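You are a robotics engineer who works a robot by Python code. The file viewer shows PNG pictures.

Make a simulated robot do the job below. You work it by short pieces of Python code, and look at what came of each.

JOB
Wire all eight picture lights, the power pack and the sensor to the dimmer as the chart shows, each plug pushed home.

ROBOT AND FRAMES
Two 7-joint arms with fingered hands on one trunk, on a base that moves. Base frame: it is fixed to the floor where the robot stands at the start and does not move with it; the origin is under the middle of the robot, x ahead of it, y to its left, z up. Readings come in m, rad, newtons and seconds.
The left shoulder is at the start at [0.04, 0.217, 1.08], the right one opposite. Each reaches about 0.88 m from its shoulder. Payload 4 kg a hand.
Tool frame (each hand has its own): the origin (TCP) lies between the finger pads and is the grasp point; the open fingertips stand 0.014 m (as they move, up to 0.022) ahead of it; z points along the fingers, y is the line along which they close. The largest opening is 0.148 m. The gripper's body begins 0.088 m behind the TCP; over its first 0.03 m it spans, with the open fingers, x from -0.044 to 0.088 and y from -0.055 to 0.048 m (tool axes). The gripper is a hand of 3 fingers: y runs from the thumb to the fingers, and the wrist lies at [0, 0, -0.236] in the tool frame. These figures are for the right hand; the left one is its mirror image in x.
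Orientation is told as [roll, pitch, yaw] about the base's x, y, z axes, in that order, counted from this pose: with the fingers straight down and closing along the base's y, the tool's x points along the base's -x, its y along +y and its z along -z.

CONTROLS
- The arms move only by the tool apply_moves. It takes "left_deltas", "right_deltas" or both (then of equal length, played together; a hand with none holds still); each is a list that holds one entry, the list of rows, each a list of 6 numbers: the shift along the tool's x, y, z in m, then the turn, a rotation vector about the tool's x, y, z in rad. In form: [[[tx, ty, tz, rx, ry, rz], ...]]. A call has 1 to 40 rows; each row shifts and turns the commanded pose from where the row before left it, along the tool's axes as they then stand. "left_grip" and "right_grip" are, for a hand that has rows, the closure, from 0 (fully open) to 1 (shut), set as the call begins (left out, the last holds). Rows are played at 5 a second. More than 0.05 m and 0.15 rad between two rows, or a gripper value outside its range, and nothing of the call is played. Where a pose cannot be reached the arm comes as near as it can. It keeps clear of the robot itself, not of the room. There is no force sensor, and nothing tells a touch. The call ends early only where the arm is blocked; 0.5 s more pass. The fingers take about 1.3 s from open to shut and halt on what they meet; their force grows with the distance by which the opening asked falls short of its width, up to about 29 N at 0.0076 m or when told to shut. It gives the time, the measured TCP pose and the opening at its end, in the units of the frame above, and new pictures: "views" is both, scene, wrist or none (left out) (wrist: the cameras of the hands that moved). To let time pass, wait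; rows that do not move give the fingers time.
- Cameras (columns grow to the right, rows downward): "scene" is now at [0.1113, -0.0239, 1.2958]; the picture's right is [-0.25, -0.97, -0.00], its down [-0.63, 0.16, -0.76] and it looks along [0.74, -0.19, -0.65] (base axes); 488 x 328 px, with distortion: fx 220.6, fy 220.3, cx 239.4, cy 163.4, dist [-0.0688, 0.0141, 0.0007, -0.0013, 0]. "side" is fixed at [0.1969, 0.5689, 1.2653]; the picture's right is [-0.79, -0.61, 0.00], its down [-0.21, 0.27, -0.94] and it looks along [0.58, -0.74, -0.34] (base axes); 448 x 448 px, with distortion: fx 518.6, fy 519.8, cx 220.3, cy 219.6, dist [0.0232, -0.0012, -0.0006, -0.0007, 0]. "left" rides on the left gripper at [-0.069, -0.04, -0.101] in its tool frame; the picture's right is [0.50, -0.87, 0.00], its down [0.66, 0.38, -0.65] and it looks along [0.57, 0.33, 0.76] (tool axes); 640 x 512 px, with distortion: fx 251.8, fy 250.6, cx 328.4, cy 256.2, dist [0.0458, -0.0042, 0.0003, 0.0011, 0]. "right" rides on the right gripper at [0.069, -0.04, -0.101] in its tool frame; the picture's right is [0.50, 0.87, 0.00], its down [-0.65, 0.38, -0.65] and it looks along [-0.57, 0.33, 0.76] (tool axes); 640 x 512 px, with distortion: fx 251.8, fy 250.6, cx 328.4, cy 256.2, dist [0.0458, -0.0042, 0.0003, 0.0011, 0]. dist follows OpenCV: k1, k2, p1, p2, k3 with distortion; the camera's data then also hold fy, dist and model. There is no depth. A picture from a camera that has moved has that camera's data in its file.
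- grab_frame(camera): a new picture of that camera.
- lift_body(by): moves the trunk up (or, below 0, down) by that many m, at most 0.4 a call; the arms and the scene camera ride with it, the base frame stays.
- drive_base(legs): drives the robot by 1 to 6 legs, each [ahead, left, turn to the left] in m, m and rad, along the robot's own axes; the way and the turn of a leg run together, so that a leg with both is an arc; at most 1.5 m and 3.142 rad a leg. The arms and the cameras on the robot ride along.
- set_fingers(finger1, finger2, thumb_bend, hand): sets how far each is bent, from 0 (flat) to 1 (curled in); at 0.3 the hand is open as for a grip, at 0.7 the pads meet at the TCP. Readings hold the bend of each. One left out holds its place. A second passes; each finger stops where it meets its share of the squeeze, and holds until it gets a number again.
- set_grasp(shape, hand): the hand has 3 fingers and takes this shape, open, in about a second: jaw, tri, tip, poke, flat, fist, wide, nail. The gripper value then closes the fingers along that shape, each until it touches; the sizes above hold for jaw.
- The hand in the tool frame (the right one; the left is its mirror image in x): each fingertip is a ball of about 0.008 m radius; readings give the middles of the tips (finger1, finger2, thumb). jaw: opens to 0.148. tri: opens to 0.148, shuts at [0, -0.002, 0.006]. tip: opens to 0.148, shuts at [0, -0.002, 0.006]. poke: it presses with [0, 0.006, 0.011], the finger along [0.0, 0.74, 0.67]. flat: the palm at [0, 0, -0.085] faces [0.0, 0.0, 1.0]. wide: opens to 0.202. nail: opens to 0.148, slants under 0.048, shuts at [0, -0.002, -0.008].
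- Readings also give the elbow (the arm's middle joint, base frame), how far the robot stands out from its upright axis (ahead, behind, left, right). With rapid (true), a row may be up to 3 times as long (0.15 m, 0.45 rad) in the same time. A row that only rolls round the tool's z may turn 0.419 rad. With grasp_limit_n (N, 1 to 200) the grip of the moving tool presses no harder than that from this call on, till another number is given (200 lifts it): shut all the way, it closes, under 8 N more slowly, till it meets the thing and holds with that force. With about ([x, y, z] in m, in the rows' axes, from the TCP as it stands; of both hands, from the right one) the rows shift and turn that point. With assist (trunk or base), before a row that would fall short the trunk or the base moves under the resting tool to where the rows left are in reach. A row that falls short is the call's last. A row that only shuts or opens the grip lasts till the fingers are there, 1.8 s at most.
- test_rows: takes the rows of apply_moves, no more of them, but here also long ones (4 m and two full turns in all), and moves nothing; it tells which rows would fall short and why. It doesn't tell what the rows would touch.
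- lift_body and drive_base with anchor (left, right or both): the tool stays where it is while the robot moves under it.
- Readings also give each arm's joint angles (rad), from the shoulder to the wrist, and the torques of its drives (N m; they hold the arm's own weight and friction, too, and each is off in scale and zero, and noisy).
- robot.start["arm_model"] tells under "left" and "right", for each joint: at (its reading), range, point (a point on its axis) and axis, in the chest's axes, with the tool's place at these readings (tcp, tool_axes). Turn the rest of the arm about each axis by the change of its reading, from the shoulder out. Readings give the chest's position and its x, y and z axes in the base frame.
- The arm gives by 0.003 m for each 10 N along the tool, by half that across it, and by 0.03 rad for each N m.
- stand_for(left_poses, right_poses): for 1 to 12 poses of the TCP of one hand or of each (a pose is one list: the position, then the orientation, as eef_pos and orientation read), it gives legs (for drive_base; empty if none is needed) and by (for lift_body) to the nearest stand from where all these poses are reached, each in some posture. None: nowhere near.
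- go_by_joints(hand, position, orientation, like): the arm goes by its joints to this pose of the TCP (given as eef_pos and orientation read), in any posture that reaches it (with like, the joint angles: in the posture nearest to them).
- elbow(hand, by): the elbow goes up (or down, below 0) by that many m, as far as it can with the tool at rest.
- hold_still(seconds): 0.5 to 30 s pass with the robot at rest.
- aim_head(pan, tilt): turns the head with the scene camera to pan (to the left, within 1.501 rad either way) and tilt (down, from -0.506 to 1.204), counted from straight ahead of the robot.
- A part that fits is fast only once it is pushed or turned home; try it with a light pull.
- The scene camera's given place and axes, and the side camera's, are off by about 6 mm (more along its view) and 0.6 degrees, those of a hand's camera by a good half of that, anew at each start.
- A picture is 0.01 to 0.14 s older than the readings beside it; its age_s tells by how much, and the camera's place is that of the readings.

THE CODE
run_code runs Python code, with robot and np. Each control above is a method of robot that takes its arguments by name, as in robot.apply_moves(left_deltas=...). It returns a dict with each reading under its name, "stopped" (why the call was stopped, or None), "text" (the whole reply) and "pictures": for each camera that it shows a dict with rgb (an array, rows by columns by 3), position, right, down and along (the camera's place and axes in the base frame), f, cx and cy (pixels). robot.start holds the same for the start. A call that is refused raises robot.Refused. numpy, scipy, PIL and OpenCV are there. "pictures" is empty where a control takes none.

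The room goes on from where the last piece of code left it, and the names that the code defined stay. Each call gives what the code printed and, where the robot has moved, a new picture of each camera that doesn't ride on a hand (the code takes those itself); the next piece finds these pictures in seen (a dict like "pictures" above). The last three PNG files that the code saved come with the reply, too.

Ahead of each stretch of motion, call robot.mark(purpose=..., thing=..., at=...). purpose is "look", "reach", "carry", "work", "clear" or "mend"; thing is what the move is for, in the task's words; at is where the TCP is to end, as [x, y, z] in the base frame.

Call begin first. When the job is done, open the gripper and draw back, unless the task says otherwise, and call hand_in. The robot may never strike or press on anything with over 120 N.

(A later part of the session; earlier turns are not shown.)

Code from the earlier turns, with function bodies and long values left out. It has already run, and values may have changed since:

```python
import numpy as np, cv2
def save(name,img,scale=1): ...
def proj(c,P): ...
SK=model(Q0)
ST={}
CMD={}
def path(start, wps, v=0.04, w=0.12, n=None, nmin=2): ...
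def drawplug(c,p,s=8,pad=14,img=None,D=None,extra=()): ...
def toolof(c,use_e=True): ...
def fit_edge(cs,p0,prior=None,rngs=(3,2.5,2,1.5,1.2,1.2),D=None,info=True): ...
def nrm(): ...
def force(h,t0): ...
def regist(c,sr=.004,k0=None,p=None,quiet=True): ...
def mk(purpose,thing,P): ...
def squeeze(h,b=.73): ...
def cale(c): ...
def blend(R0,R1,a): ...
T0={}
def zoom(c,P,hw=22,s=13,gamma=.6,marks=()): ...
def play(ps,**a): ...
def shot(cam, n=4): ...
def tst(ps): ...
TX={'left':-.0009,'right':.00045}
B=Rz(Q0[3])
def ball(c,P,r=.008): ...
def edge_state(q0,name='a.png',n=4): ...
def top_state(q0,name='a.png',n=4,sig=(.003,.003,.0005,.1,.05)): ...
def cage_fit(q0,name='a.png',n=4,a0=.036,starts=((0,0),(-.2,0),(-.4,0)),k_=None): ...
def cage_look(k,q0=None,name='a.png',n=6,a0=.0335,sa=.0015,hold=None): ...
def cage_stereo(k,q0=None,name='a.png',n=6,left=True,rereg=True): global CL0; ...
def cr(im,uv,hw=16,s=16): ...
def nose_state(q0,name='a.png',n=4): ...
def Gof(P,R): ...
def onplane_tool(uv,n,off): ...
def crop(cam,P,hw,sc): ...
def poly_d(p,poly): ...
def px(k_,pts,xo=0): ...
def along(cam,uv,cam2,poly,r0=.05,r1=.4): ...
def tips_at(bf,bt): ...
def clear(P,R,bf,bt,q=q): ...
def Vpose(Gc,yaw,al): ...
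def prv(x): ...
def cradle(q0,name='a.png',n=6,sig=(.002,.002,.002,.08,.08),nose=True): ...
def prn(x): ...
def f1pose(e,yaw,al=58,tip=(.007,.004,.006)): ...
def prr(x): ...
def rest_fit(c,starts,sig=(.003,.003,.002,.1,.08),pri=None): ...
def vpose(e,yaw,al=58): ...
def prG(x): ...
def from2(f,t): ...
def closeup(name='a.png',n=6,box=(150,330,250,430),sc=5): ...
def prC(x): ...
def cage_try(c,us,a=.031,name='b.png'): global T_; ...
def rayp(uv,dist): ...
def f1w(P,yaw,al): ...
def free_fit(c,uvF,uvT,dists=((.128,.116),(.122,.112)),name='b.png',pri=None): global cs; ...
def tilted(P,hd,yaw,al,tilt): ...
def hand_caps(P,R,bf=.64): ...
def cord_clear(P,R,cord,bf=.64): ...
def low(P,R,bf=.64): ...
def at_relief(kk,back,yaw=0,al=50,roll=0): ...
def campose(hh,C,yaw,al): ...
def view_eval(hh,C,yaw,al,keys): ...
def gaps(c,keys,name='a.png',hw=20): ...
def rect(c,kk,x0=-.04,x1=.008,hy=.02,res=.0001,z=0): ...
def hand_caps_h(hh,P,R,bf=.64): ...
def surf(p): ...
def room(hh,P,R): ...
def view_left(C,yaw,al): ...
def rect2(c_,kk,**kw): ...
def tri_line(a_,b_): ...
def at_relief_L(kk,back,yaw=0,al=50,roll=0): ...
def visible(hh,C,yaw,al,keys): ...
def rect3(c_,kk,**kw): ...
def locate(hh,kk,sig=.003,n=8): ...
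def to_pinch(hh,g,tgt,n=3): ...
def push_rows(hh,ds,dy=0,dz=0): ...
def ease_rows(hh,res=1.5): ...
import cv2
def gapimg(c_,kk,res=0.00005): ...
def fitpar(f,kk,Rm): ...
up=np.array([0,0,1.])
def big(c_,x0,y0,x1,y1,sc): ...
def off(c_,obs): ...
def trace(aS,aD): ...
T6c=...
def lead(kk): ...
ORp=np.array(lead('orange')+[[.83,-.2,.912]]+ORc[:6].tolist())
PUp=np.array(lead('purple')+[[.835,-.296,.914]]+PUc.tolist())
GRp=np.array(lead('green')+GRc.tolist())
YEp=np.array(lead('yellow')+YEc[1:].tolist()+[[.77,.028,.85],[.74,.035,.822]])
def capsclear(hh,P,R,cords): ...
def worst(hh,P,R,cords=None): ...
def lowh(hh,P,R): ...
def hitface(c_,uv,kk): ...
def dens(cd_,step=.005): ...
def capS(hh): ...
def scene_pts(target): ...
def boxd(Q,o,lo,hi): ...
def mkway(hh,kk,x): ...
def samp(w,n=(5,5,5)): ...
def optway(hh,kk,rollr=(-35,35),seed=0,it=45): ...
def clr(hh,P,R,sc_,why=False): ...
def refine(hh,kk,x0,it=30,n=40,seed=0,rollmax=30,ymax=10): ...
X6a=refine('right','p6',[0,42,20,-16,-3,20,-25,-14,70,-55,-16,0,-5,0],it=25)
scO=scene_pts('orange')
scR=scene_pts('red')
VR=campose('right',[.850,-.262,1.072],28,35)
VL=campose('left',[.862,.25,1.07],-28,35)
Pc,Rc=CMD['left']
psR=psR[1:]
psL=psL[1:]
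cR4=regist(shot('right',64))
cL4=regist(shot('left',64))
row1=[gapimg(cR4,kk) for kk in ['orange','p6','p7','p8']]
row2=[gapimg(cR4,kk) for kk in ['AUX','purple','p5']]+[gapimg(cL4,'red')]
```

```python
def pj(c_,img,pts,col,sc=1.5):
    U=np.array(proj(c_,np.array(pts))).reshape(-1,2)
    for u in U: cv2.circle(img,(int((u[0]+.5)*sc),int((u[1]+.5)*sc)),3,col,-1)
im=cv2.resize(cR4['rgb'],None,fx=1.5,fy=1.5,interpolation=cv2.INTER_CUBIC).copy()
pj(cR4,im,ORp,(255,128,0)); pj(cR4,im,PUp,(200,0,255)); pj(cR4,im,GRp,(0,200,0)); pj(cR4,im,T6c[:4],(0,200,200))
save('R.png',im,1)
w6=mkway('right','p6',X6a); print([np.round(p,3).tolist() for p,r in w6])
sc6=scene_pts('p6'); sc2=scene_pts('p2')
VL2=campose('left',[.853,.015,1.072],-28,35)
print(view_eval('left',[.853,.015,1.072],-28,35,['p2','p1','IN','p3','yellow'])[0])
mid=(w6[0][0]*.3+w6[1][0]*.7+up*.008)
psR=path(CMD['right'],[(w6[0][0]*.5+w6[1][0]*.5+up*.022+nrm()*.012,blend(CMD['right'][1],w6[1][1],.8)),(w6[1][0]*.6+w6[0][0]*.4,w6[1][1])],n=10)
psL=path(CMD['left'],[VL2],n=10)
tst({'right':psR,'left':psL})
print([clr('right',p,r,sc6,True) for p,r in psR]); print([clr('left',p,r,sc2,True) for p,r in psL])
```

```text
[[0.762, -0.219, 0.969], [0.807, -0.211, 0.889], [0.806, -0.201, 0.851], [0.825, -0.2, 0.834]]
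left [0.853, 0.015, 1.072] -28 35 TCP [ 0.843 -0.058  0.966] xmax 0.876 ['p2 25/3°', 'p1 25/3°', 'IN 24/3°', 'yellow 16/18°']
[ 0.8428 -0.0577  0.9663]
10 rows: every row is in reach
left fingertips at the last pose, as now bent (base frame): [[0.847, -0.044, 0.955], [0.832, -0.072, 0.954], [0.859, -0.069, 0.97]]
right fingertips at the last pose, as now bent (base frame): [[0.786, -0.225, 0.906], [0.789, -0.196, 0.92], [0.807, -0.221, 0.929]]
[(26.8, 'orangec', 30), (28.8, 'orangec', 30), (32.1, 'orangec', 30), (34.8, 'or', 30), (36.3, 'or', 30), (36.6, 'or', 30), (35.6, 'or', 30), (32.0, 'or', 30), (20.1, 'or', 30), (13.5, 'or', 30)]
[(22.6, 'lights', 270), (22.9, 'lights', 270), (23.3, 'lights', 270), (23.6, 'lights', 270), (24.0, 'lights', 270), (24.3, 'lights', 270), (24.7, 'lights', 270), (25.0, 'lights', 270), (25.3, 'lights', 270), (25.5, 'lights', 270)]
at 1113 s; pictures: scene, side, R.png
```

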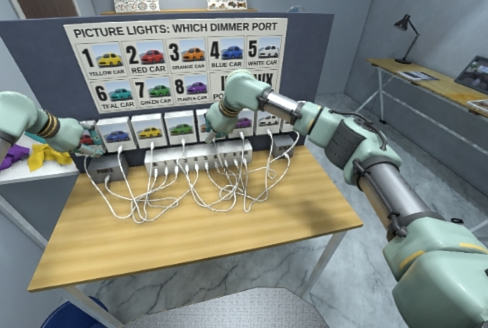

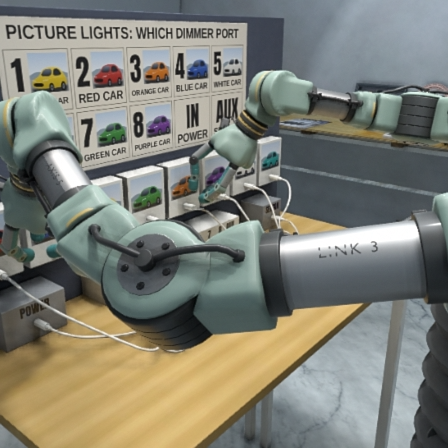

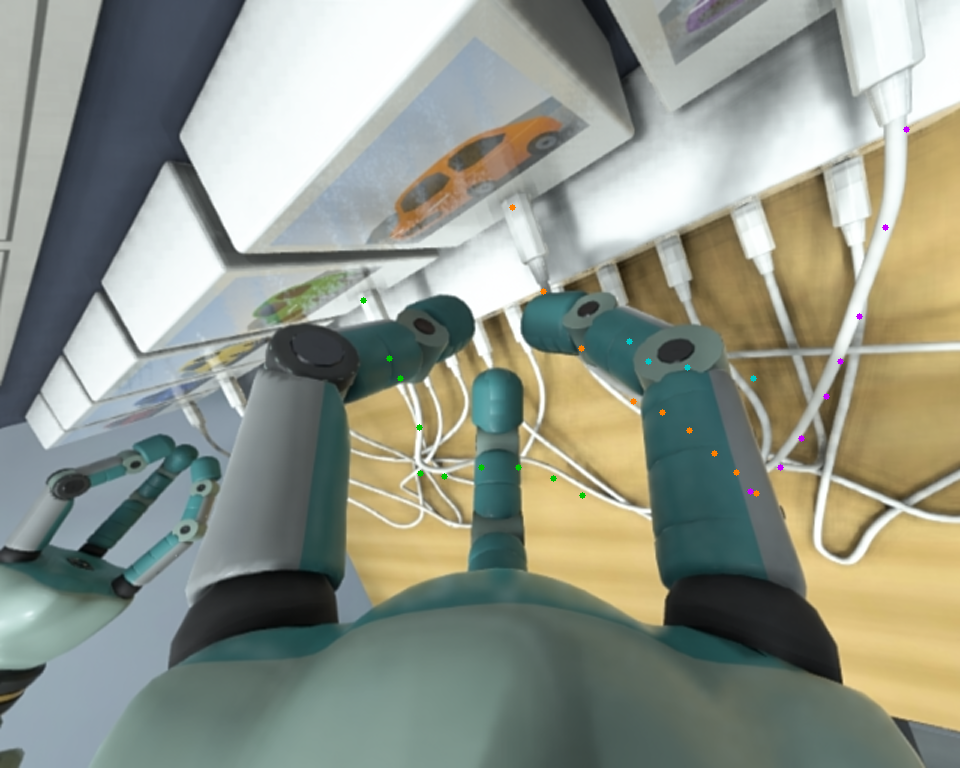

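```python
mk('reach',"plug in port 6 (right) and plug in port 2 (left)",w6[-1][0])
play({'right':psR,'left':psL},right_grip=.86,left_grip=.86)
cR5=regist(shot('right',16)); cL5=regist(shot('left',64))
im=cv2.resize(cR5['rgb'],None,fx=1.5,fy=1.5,interpolation=cv2.INTER_CUBIC).copy()
pj(cR5,im,ORp,(255,128,0)); pj(cR5,im,PUp,(200,0,255)); pj(cR5,im,GRp,(0,200,0)); pj(cR5,im,T6c[:4],(0,200,200))
save('R.png',im,1)
save('g.png',np.hstack([gapimg(cL5,kk) for kk in ['yellow','IN','p1','p2']]),1)
im=cv2.resize(cL5['rgb'],None,fx=1.5,fy=1.5,interpolation=cv2.INTER_CUBIC).copy()
pj(cL5,im,YEp,(200,200,0)); pj(cL5,im,GRp,(0,200,0))
save('L.png',im,1)
```

```text
right t=1116.5 m-c [ 0.8 -1.5  3.1] q [ 1.22  0.6  -1.25  1.73  1.07 -1.3  -1.31]
  left t=1116.5 m-c [ 1.6 -3.  -1.6] q [ 1.26  0.19 -0.86  1.17  1.35 -1.69 -2.4 ]
   right  dropped [] e [0. 0. 0. 0. 0. 0.]
   left  dropped [] e [0. 0. 0. 0. 0. 0.]
at 1116 s; pictures: scene, side, R.png, g.png, L.png
```

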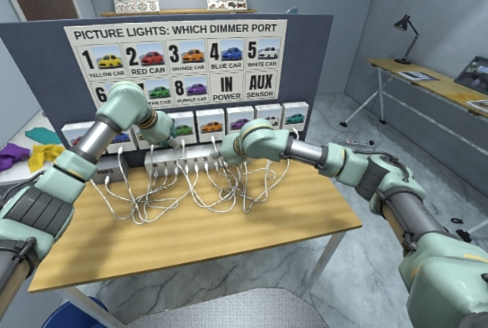

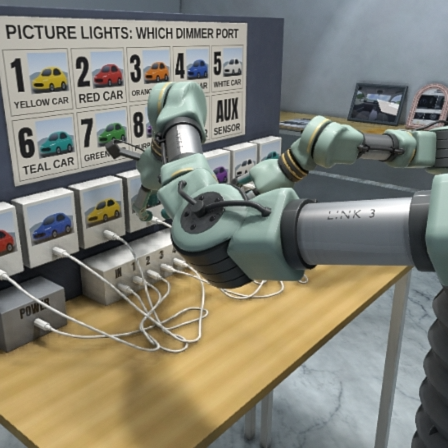

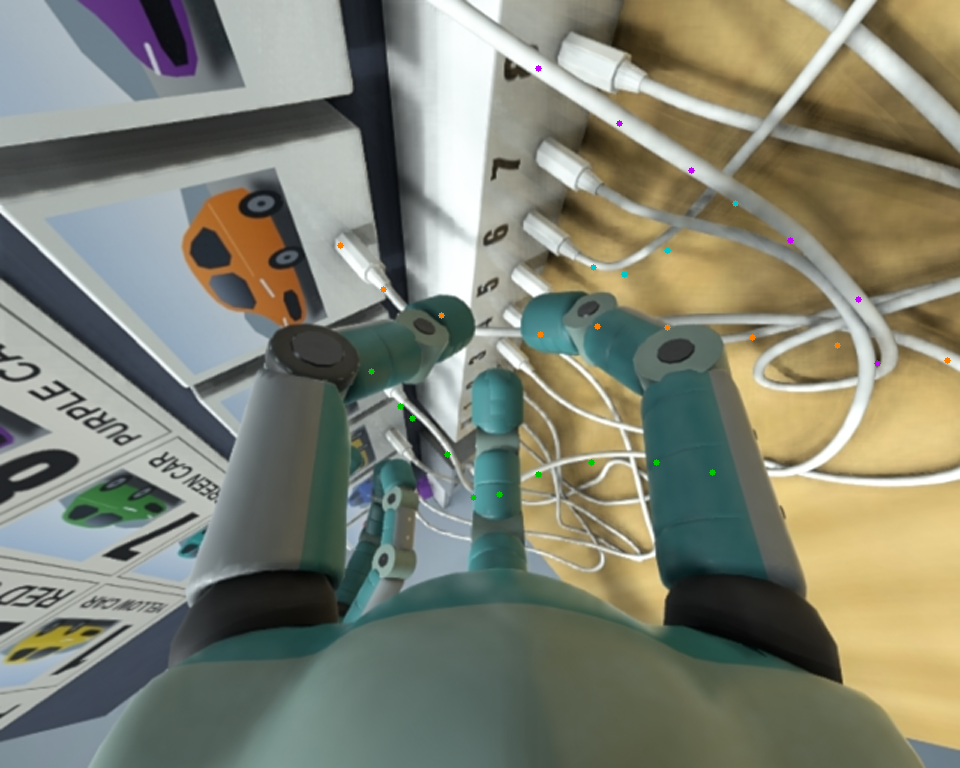

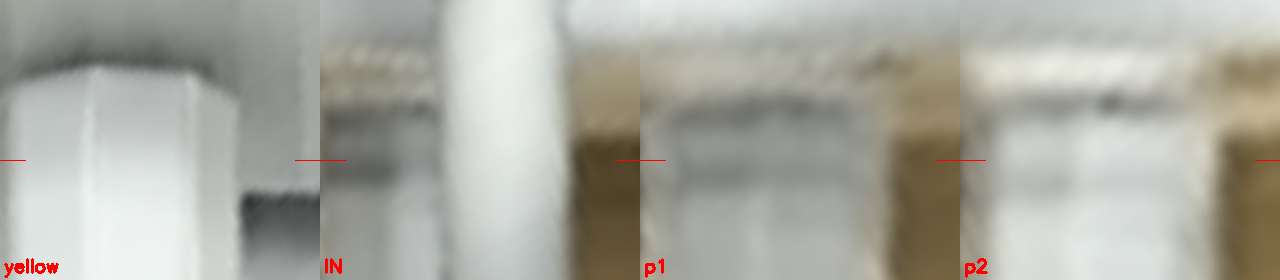

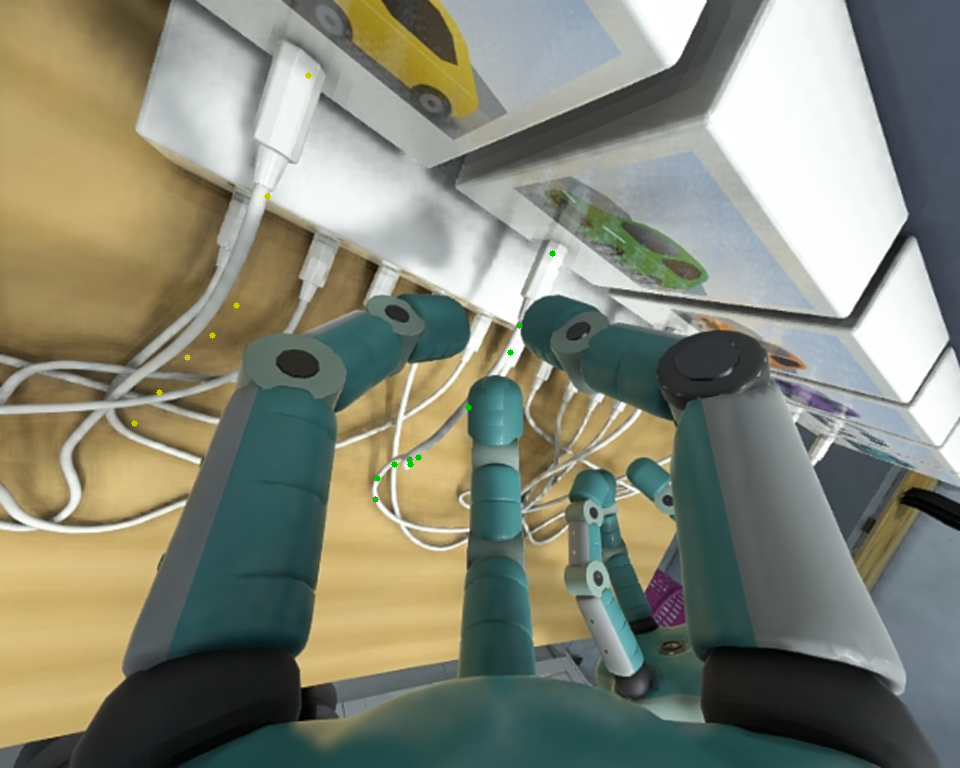

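```python
PL,RL=at_relief_L('yellow',.0325,0,50,0); scY=scene_pts('yellow')
psL=path(CMD['left'],[(PL+up*.032-nrm()*.010+np.array([0,-.012,0]),blend(CMD['left'][1],RL,.8)),(PL+up*.012,RL)],n=10)
pre=(w6[2][0]*.55+w6[3][0]*.45,blend(w6[2][1],w6[3][1],.6))
psR=path(CMD['right'],[w6[1],w6[2],pre],n=10)
ok=tst({'right':psR,'left':psL})
print([clr('right',p,r,sc6,True) for p,r in psR]); print([clr('left',p,r,scY,True) for p,r in psL])
```

```text
10 rows: every row is in reach
left fingertips at the last pose, as now bent (base frame): [[0.866, 0.026, 0.926], [0.864, -0.006, 0.925], [0.883, 0.009, 0.947]]
right fingertips at the last pose, as now bent (base frame): [[0.812, -0.21, 0.828], [0.815, -0.182, 0.844], [0.832, -0.208, 0.852]]
[(10.4, 'or', 30), (5.3, 'or', 150), (0.7, 'or', 150), (3.6, 'or', 150), (7.5, 'pu', 30), (6.8, 'pu', 30), (6.7, 'pu', 30), (4.8, 'or', 30), (4.6, 'or', 30), (4.8, 'p7c', 30)]
[(25.6, 'lights', 270), (25.6, 'lights', 270), (25.0, 'lights', 270), (23.9, 'lights', 270), (22.5, 'lights', 270), (20.8, 'lights', 270), (17.7, 'ye', 30), (14.4, 'ye', 30), (6.9, 'ye', 30), (5.9, 'ye', 30)]
at 1116 s; pictures: scene, side
```

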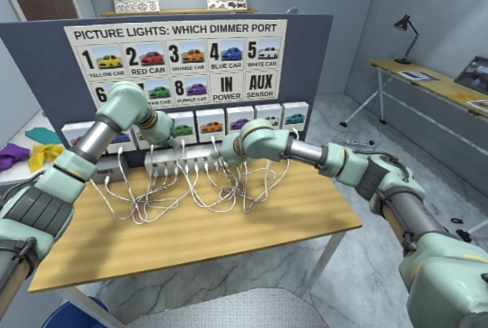

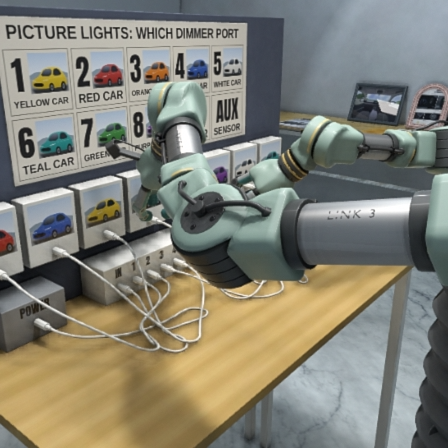

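```python
v1=(w6[1][0]+np.array([0,.003,0]),w6[1][1])
psR=path(CMD['right'],[v1,w6[2],pre],n=10)
cl6=[clr('right',p,r,sc6,True) for p,r in psR]; print(cl6)
if min(x[0] for x in cl6)>2:
    mk('reach',"plug in port 6 (right) and yellow light's plug (left)",w6[-1][0])
    play({'right':psR,'left':psL},right_grip=.865,left_grip=.865)
    oR=locate('right','p6'); oL=locate('left','yellow')
    save('o.png',np.hstack([oR[3],oL[3]]),1); save('R.png',oR[0]['rgb'],1.5)
```

```text
[(10.0, 'or', 30), (5.1, 'or', 30), (2.9, 'or', 150), (4.3, 'or', 270), (7.1, 'or', 270), (6.3, 'or', 30), (6.3, 'or', 30), (4.7, 'or', 30), (4.6, 'or', 30), (4.8, 'p7c', 30)]
  right t=1119.0 m-c [ 0.5 -2.   2.2] q [ 1.08  0.51 -1.26  1.53  0.86 -1.08 -1.36]
  left t=1119.0 m-c [-0.  -0.6 -0.9] q [ 1.09  0.28 -0.89  1.39  0.83 -1.56 -1.92]
   right  dropped [] e [0. 0. 0. 0. 0. 0.]
   edges [47] sd mm [0.91 1.26 0.7 ] deg [0.8 0.6]
right p6 plug-nominal [-1. -1.  1.] pinch rel plug front [-41.5  -1.5  10.7] tips [[-47.9, -11.6, -1.3], [-44.6, 16.3, 14.4], [-26.5, -9.5, 22.6]] m-c [ 0.4 -1.5  2.1]
   left  dropped [] e [0. 0. 0. 0. 0. 0.]
   edges [112] sd mm [0.86 0.62 0.99] deg [0.5 0.7]
left yellow plug-nominal [-1.3 -1.8 -4.8] pinch rel plug front [-31.2   0.7  13. ] tips [[-35.0, 16.2, 7.4], [-35.2, -14.5, 6.2], [-16.8, -0.3, 28.0]] m-c [-0.  -1.1 -3.8]
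at 1119 s; pictures: scene, side, o.png, R.png
```

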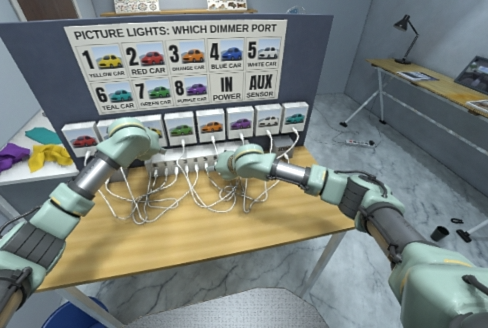

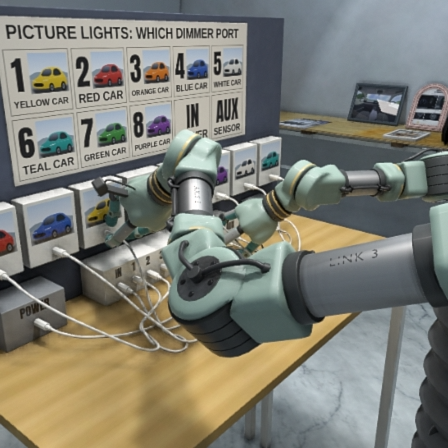

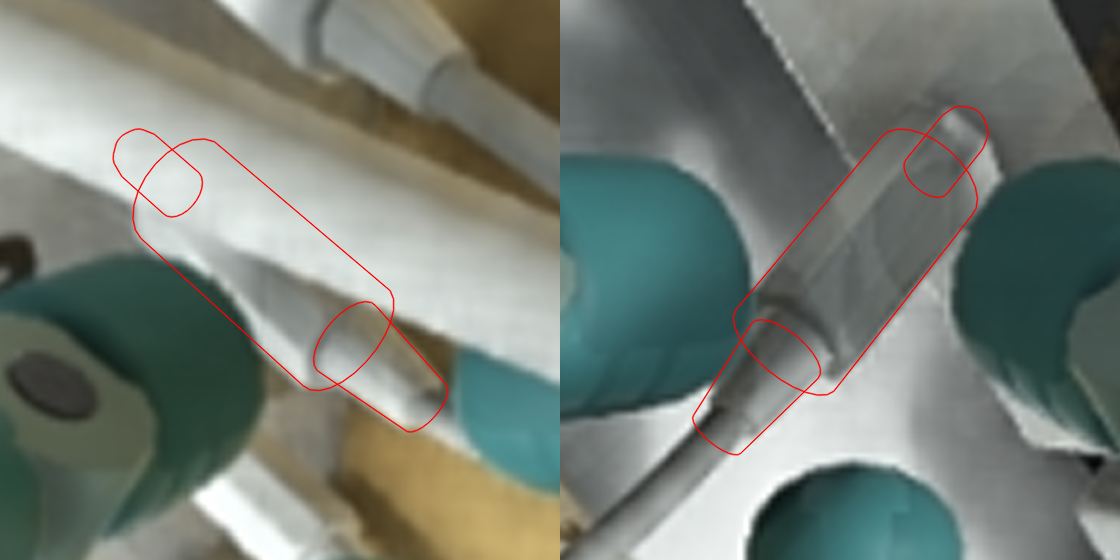

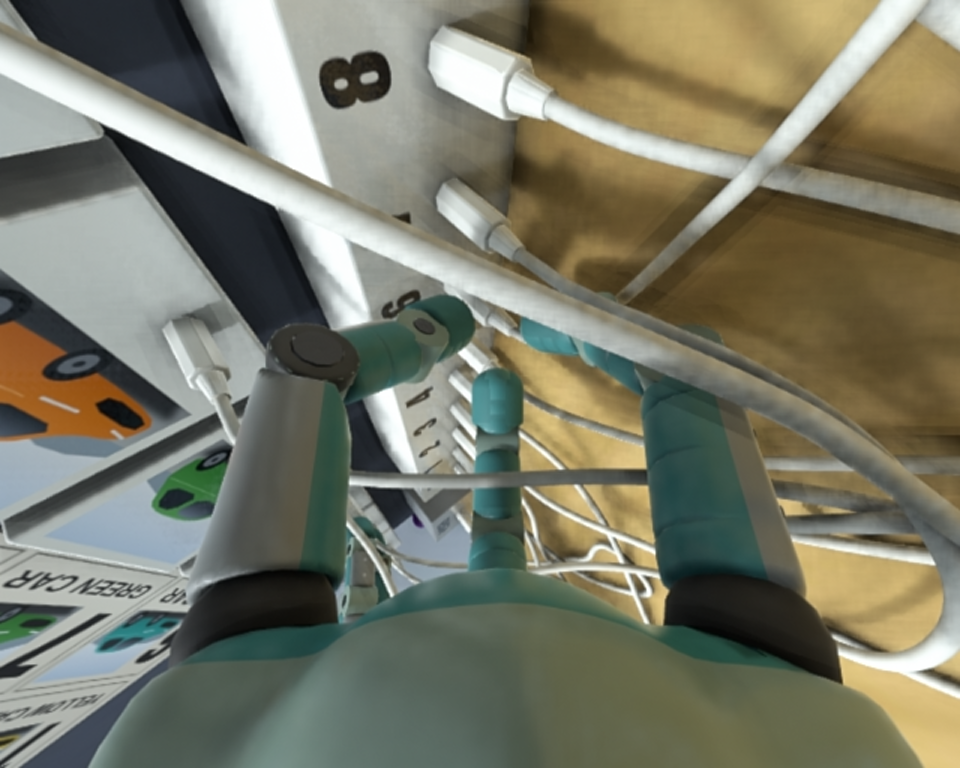

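```python
rowsR=to_pinch('right',np.array([-42,-1.8,11.0])*1e-3,(-32,0,0))
rowsR=[(p,blend(r,w6[3][1],a)) for (p,r),a in zip(rowsR,(.35,.8,1))]
play({'right':rowsR,'left':to_pinch('left',np.array([-33.6,.6,13])*1e-3,(-32,0,0))})
oR=locate('right','p6'); oL=locate('left','yellow')
save('o.png',np.hstack([oR[3],oL[3]]),1); save('R.png',oR[0]['rgb'],1.5)
```

```text
right t=1120.2 m-c [0.6 0.5 1.4] q [ 1.08  0.48 -1.26  1.46  0.84 -1.02 -1.4 ]
  left t=1120.2 m-c [-0.3 -1.5 -0.7] q [ 1.08  0.28 -0.9   1.38  0.8  -1.52 -1.92]
   right  dropped [] e [0. 0. 0. 0. 0. 0.]
   edges [95] sd mm [0.61 0.89 0.62] deg [0.7 0.5]
right p6 plug-nominal [-2.  -0.8  2.2] pinch rel plug front [-31.    2.9  -0.9] tips [[-37.3, -7.1, -13.0], [-34.1, 20.6, 3.1], [-16.0, -5.3, 10.9]] m-c [-0.1  1.2  2.8]
   left  dropped [] e [0. 0. 0. 0. 0. 0.]
   edges [108] sd mm [0.83 0.6  0.91] deg [0.5 0.7]
left yellow plug-nominal [ 0.2 -4.1 -5.7] pinch rel plug front [-30.8   0.8   2.5] tips [[-34.6, 16.3, -3.1], [-34.8, -14.4, -4.3], [-16.4, -0.2, 17.5]] m-c [ 0.3 -2.8 -2.2]
at 1120 s; pictures: scene, side, o.png, R.png
```

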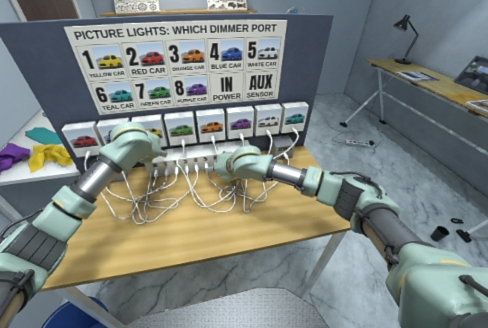

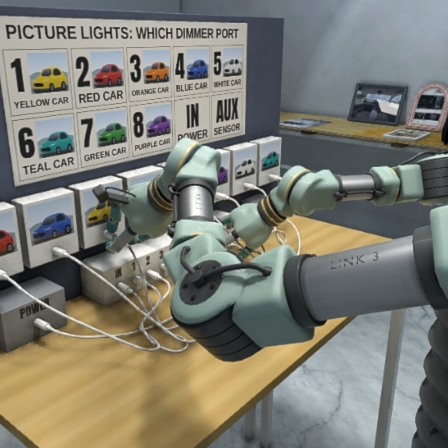

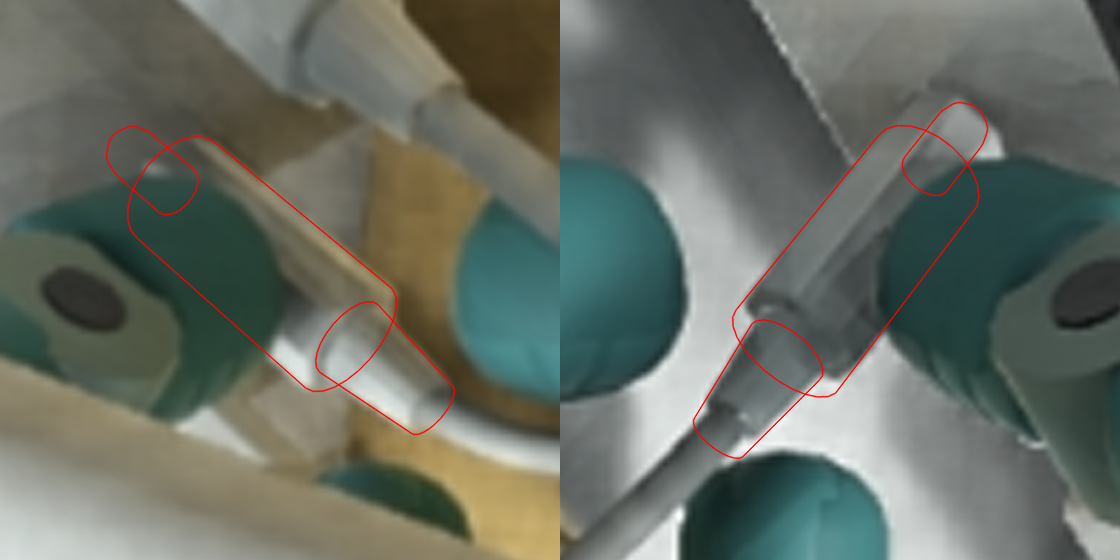

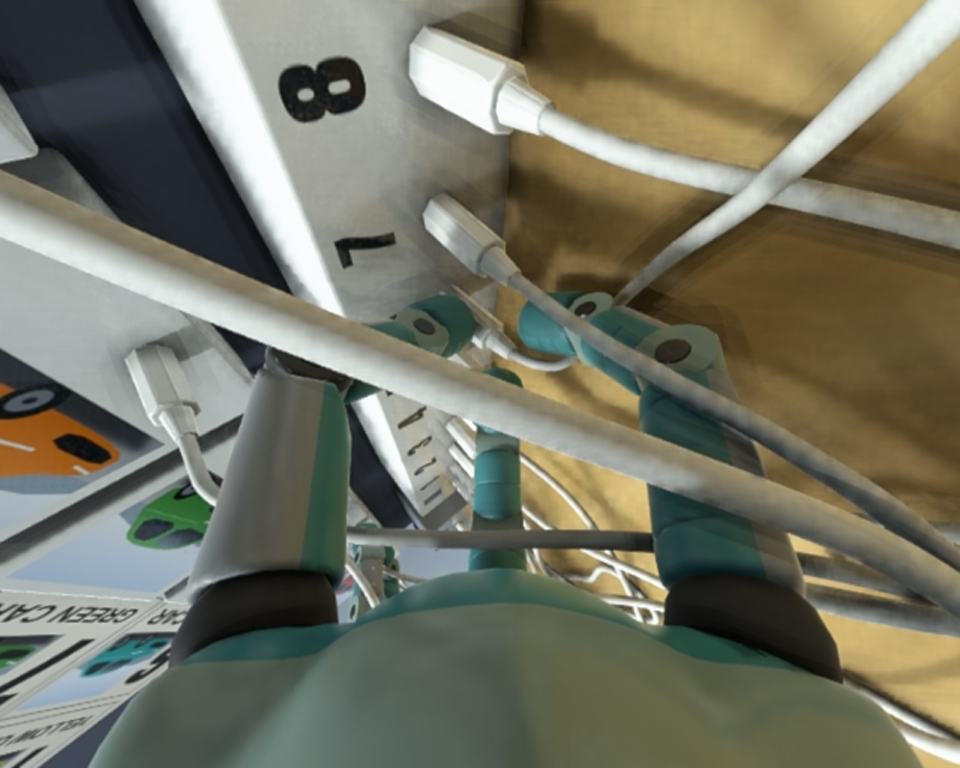

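```python
for hh in ('right','left'): T0[hh]=np.array(ST[hh+'_joint torques'])
mk('work',"plug in port 6 (right) and yellow light's plug (left), press home",CMD['right'][0]+nrm()*.003)
squeeze('right'); squeeze('left')
print(force('right',T0['right']),force('left',T0['left']))
play({'right':push_rows('right',(1,3,5.5,7.5,8.5),-1.2,.3),'left':push_rows('left',(1,3,5.5,8,10),.5)})
print('F',force('right',T0['right']),force('left',T0['left']))
cr_=regist(shot('right',12)); cl_=regist(shot('left',12))
save('z.png',np.hstack([zoom(cr_,SK['p6']-nrm()*.018,hw=45,s=6),zoom(cl_,SK['yellow']-nrm()*.018,hw=45,s=6)]),1)
```

```text
tips [[7.7, 2.6, 3.6], [-8.3, 2.8, 4.0], [-0.1, -18.9, 6.8]]
   tips [[-8.8, 2.4, 6.4], [5.3, 0.5, 2.8], [0.5, -20.4, 7.1]]
3.5 3.8
  right t=1124.3 m-c [-5.4  0.2  0.4] q [ 1.08  0.47 -1.27  1.42  0.86 -1.   -1.42]
  left t=1124.3 m-c [-4.6 -4.9 -1.4] q [ 1.09  0.26 -0.91  1.32  0.8  -1.48 -1.96]
F 13.9 9.8
   right  dropped [] e [0. 0. 0. 0. 0. 0.]
   left  dropped [] e [0. 0. 0. 0. 0. 0.]
at 1124 s; pictures: scene, side, z.png
```

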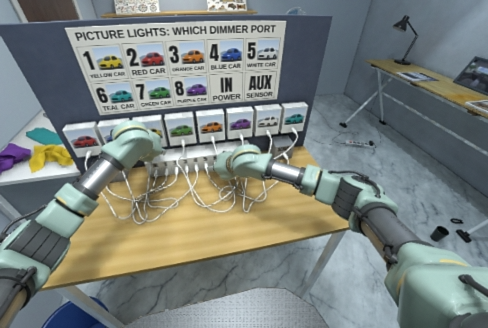

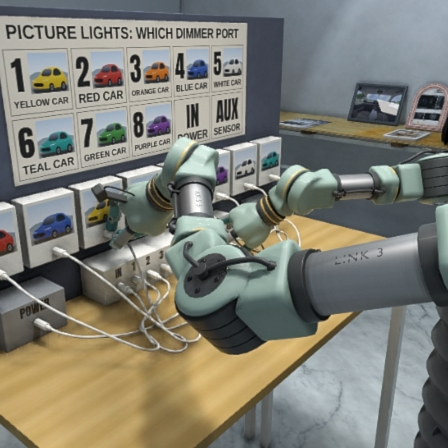

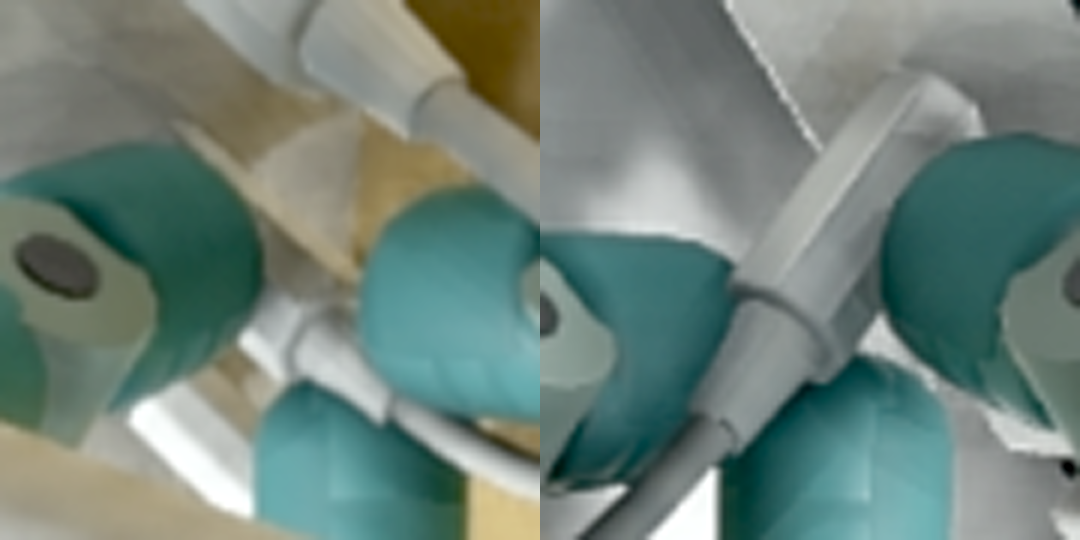

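```python
print(ST['left_fingertips'],ST['left_bend'],ST['right_fingertips'])
oL=locate('left','yellow',n=24)
save('o.png',oL[3],1); save('L.png',oL[0]['rgb'],1.5)
sd4=shot('side',32); save('side.png',big(sd4,85,195,165,275,10),1)
```

```text
[[-0.0038, 0.008, 0.0045], [0.0084, -0.0015, 0.0038], [0.0003, -0.0181, 0.0053]] [0.71, 0.71, 0.65] [[0.009, 0.0053, 0.0047], [-0.0072, 0.0049, 0.0033], [-0.0004, -0.0179, 0.0062]]
   left  dropped [] e [0. 0. 0. 0. 0. 0.]
   edges [60] sd mm [1.16 0.82 1.31] deg [0.6 0.7]
left yellow plug-nominal [-2.8 -1.4 -2.1] pinch rel plug front [-22.2  -3.5  -1.6] tips [[-26.3, -0.6, -5.7], [-20.8, -12.8, 2.0], [-9.0, -4.8, 13.8]] m-c [-4.1 -4.8 -2.6]
at 1124 s; pictures: o.png, L.png, side.png
```

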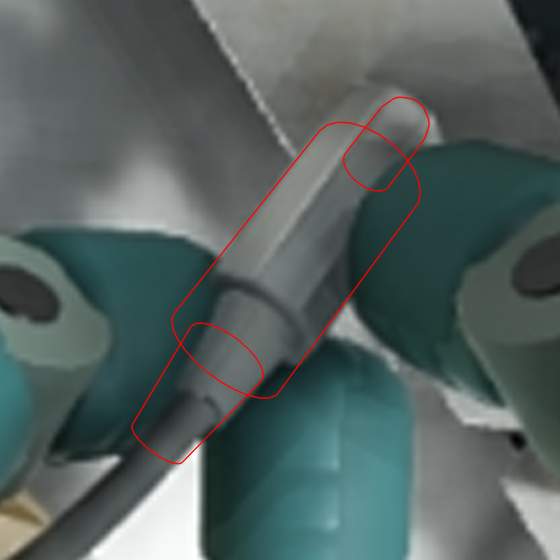

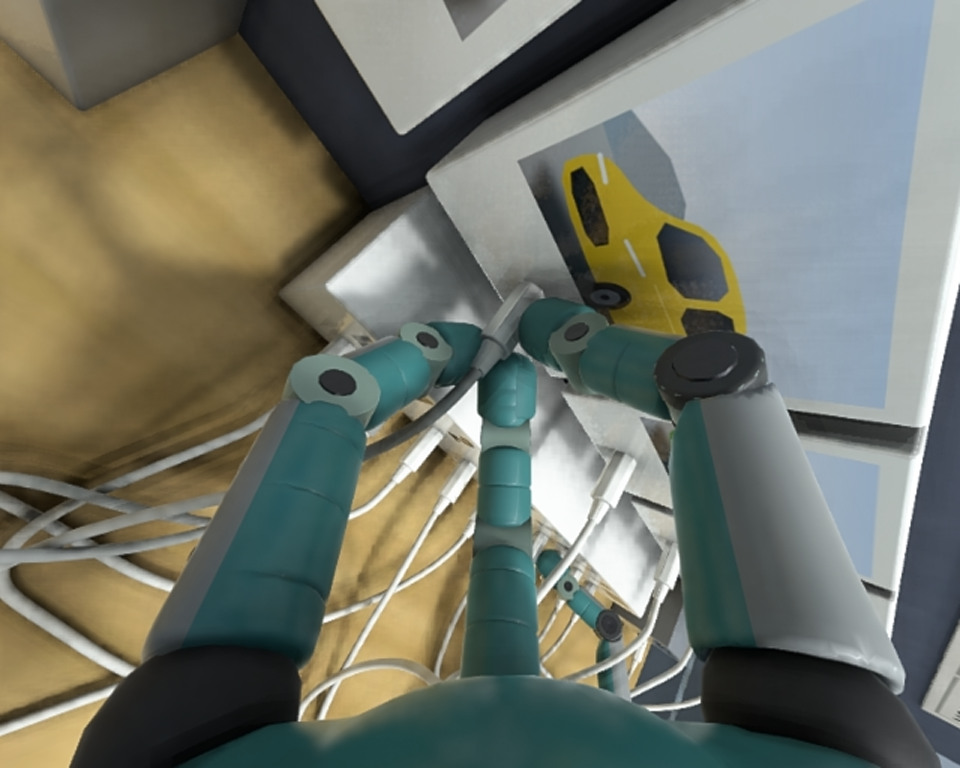

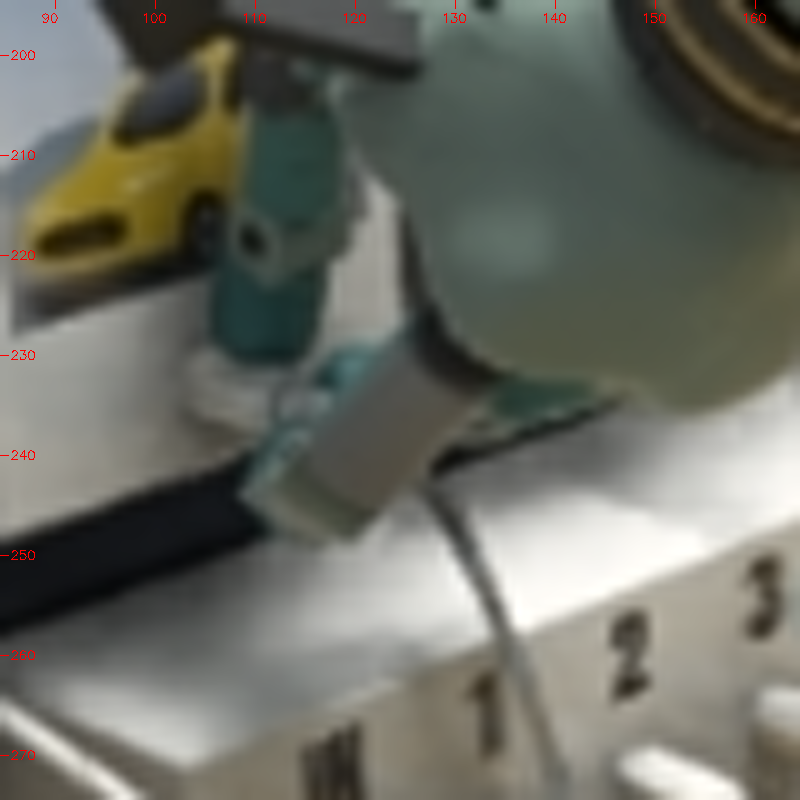

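```python
Pc,Rc=CMD['left']
rowsL=[(Pc+B@np.array(v)*1e-3,Rc) for v in [(-3,0,0),(-7,0,.5),(-9.5,0,2.5),(-10,0,3.2)]]
rowsR=push_rows('right',(.7,1.4,2,2.01))
mk('mend',"yellow light's plug (left), pinch anew; plug in port 6 (right), press home",rowsL[-1][0])
play({'right':rowsR,'left':rowsL},left_grip=.865)
print('F',force('right',T0['right']),force('left',T0['left']))
oL=locate('left','yellow',n=24)
save('o.png',oL[3],1); save('L.png',oL[0]['rgb'],1.5)
```

```text
right t=1125.9 m-c [-7.1  1.7  1.3] q [ 1.08  0.47 -1.26  1.43  0.86 -1.   -1.42]
  left t=1125.9 m-c [-2.6 -1.4 -0.5] q [ 1.08  0.28 -0.9   1.37  0.81 -1.53 -1.93]
F 15.3 0.6
   left  dropped [] e [0. 0. 0. 0. 0. 0.]
   edges [103] sd mm [0.94 0.68 1.03] deg [0.5 0.7]
left yellow plug-nominal [-0.5 -3.  -5.6] pinch rel plug front [-32.3   1.3   5.7] tips [[-36.0, 16.4, 0.0], [-35.9, -16.3, -0.1], [-18.6, 0.7, 20.7]] m-c [-1.9 -1.6 -2.1]
at 1126 s; pictures: scene, side, o.png, L.png
```

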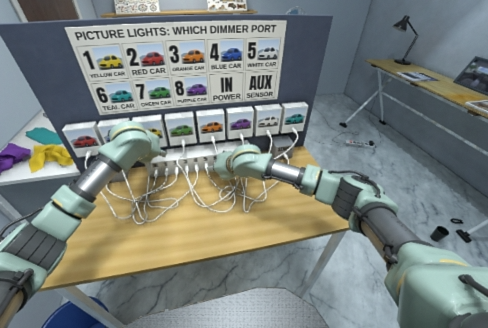

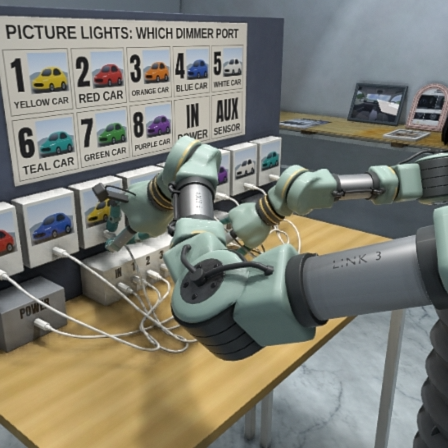

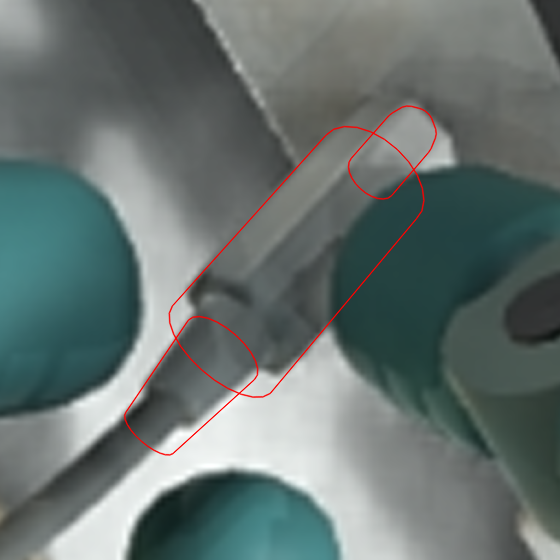

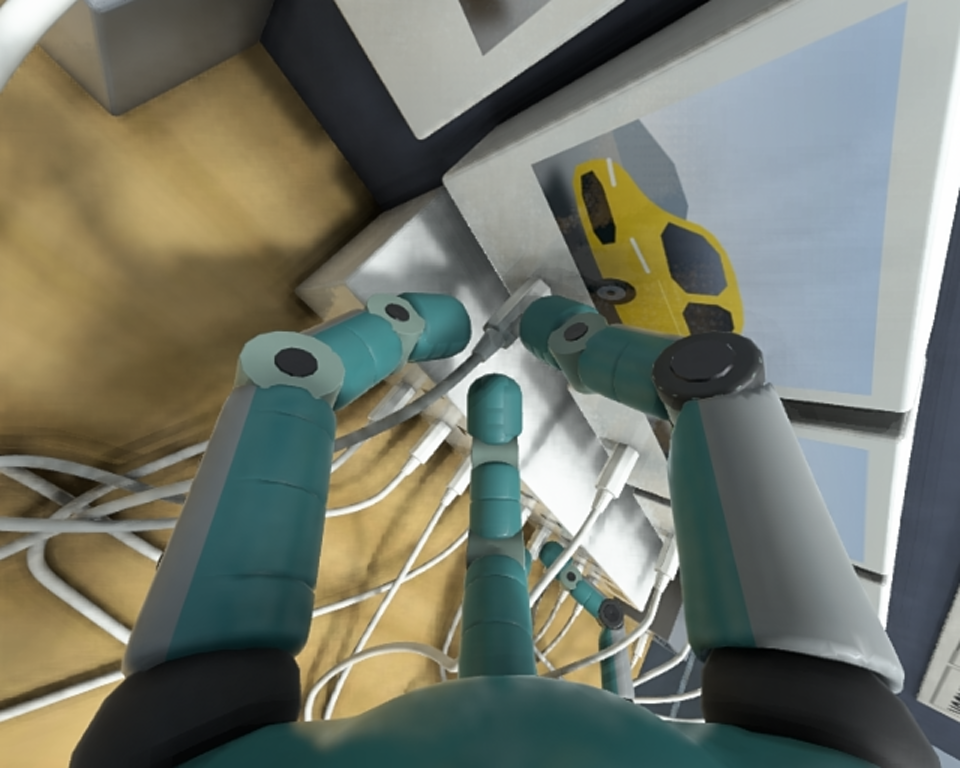

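```python
c_=oL[0]; cs_=[cale(c_)]
ims=[]
for dx,dz_ in [(.003,0),(.004,0),(.0035,.002)]:
    x=oL[1].copy(); x[:3]+=nrm()*dx+up*dz_; ims.append(drawplug(cs_[0],x,pad=18))
print(np.round(oL[1],4),[i.shape for i in ims])
save('o.png',np.hstack([cv2.resize(i,(440,440)) for i in ims]),1)
```

```text
[ 0.9006  0.0089  0.9157 -0.0609  0.0183] [(560, 560, 3), (560, 560, 3), (560, 560, 3)]
at 1126 s; pictures: o.png
```

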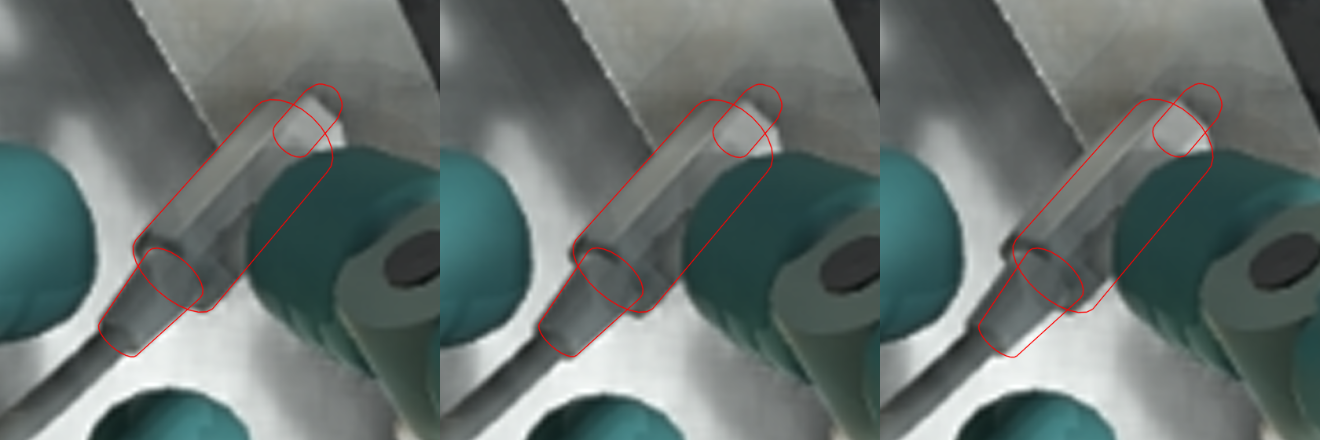

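```python
ims=[]
Pt,Rt=toolof(c_); G=Pt+Rt@np.array([TX['left'],.0022,.005])
x0=oL[1].copy(); x0[:3]+=nrm()*.004
v=np.array(cs_[0]['position'])-x0[:3]+nrm()*.018; v/=np.linalg.norm(v)
for t in (.0,.004,.008):
    xs=x0.copy(); xs[:3]+=v*t
    pri=lambda x,xs=xs: np.r_[(x[:3]-xs[:3])/.006,(x[3:]-xs[3:])/.03]
    try:
        x=fit_edge(cs_,xs,pri,rngs=(1.5,1.2,1.2))
    except Exception as e:
        print(e); x=xs
    print(np.round((x[:3]-SK['yellow'])@B*1e3,1),'g',np.round((G-x[:3])@B*1e3,1),np.round(x[3:],3))
    ims.append(drawplug(cs_[0],x,pad=18))
save('o.png',np.hstack([cv2.resize(i,(440,440)) for i in ims]),1)
```

```text
edges [106] sd mm [0.6  0.58 0.98] deg [0.8 1.3]
[ 1.9 -2.8 -4.2] g [-34.7   1.1   4.3] [-0.084  0.026]
   edges [103] sd mm [0.59 0.59 0.99] deg [0.8 1.4]
[ 1.7 -2.6 -3.9] g [-34.5   0.9   3.9] [-0.083  0.028]
   edges [100] sd mm [0.62 0.65 1.11] deg [0.9 1.4]
[ 1.3 -2.  -2.6] g [-34.    0.3   2.7] [-0.083  0.036]
at 1126 s; pictures: o.png
```

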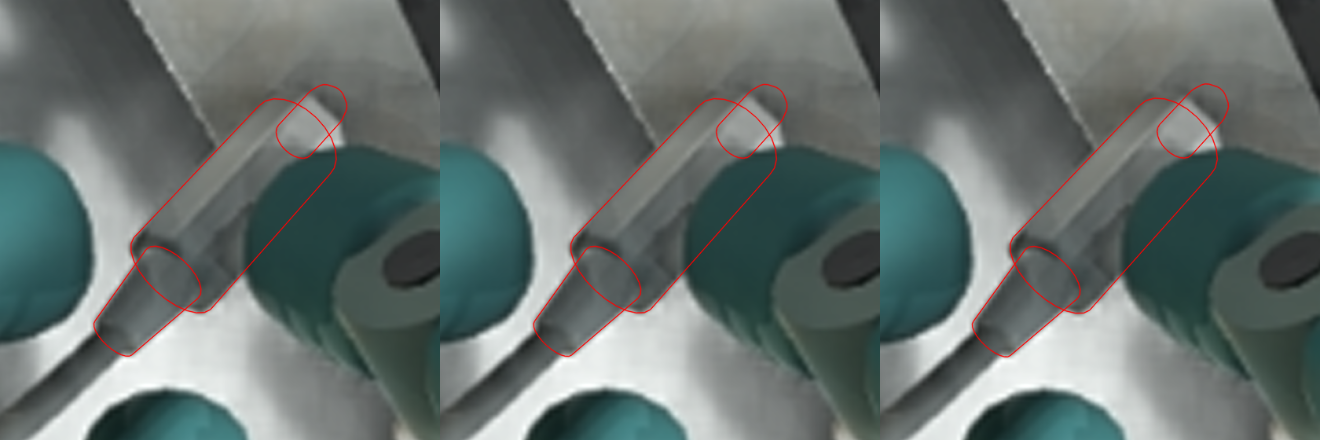

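```python
rowsL=to_pinch('left',np.array([-34.3,.5,3.3])*1e-3,(-31.2,.6,1.2))
rowsR=ease_rows('right'); rowsR=rowsR+[rowsR[-1]]
play({'right':rowsR,'left':rowsL})
T0['left']=np.array(ST['left_joint torques'])
mk('work',"yellow light's plug, press home",CMD['left'][0]+nrm()*.003)
squeeze('left',.74)
print('F',force('right',T0['right']),force('left',T0['left']))
cl_=regist(shot('left',12))
save('z.png',zoom(cl_,SK['yellow']-nrm()*.018,hw=45,s=7),1)
```

```text
right mc -7.2 back 6.2
  right t=1127.8 m-c [-1.8  0.6  0.5] q [ 1.08  0.48 -1.26  1.44  0.85 -1.01 -1.4 ]
  left t=1127.8 m-c [ 0.2 -1.3 -0.7] q [ 1.09  0.28 -0.91  1.36  0.8  -1.52 -1.93]
   tips [[-7.4, 2.9, 4.1], [6.3, 3.2, 2.7], [0.1, -20.0, 6.1]]
F 7.8 4.8
   left  dropped [] e [0. 0. 0. 0. 0. 0.]
at 1129 s; pictures: scene, side, z.png
```

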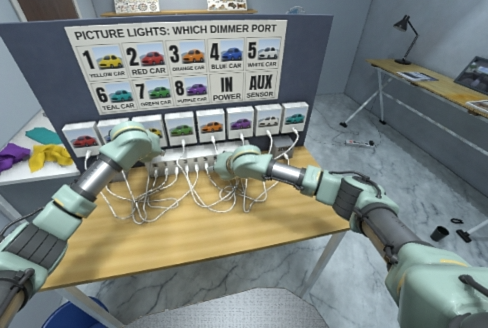

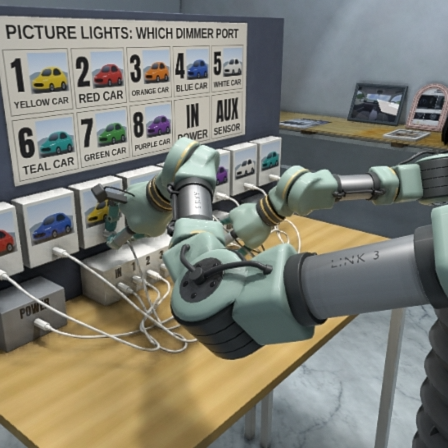

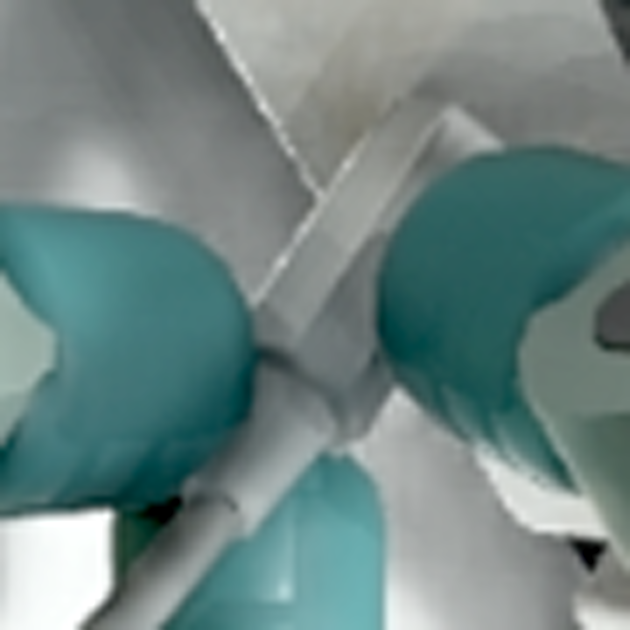

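```python
play({'left':push_rows('left',(1,3,5,6.7,7.7),.3,-.3)})
print('F',force('left',T0['left']),ST['left_fingertips'])
cl_=regist(shot('left',12))
save('z.png',zoom(cl_,SK['yellow']-nrm()*.018,hw=45,s=7),1)
```

```text
left t=1130.5 m-c [-6.7 -2.2 -1.6] q [ 1.09  0.27 -0.91  1.32  0.8  -1.49 -1.95]
F 21.3 [[-0.0087, 0.0058, 0.0037], [0.0054, 0.0042, 0.003], [0.0001, -0.0179, 0.0054]]
   left  dropped [] e [0. 0. 0. 0. 0. 0.]
at 1131 s; pictures: scene, side, z.png
```

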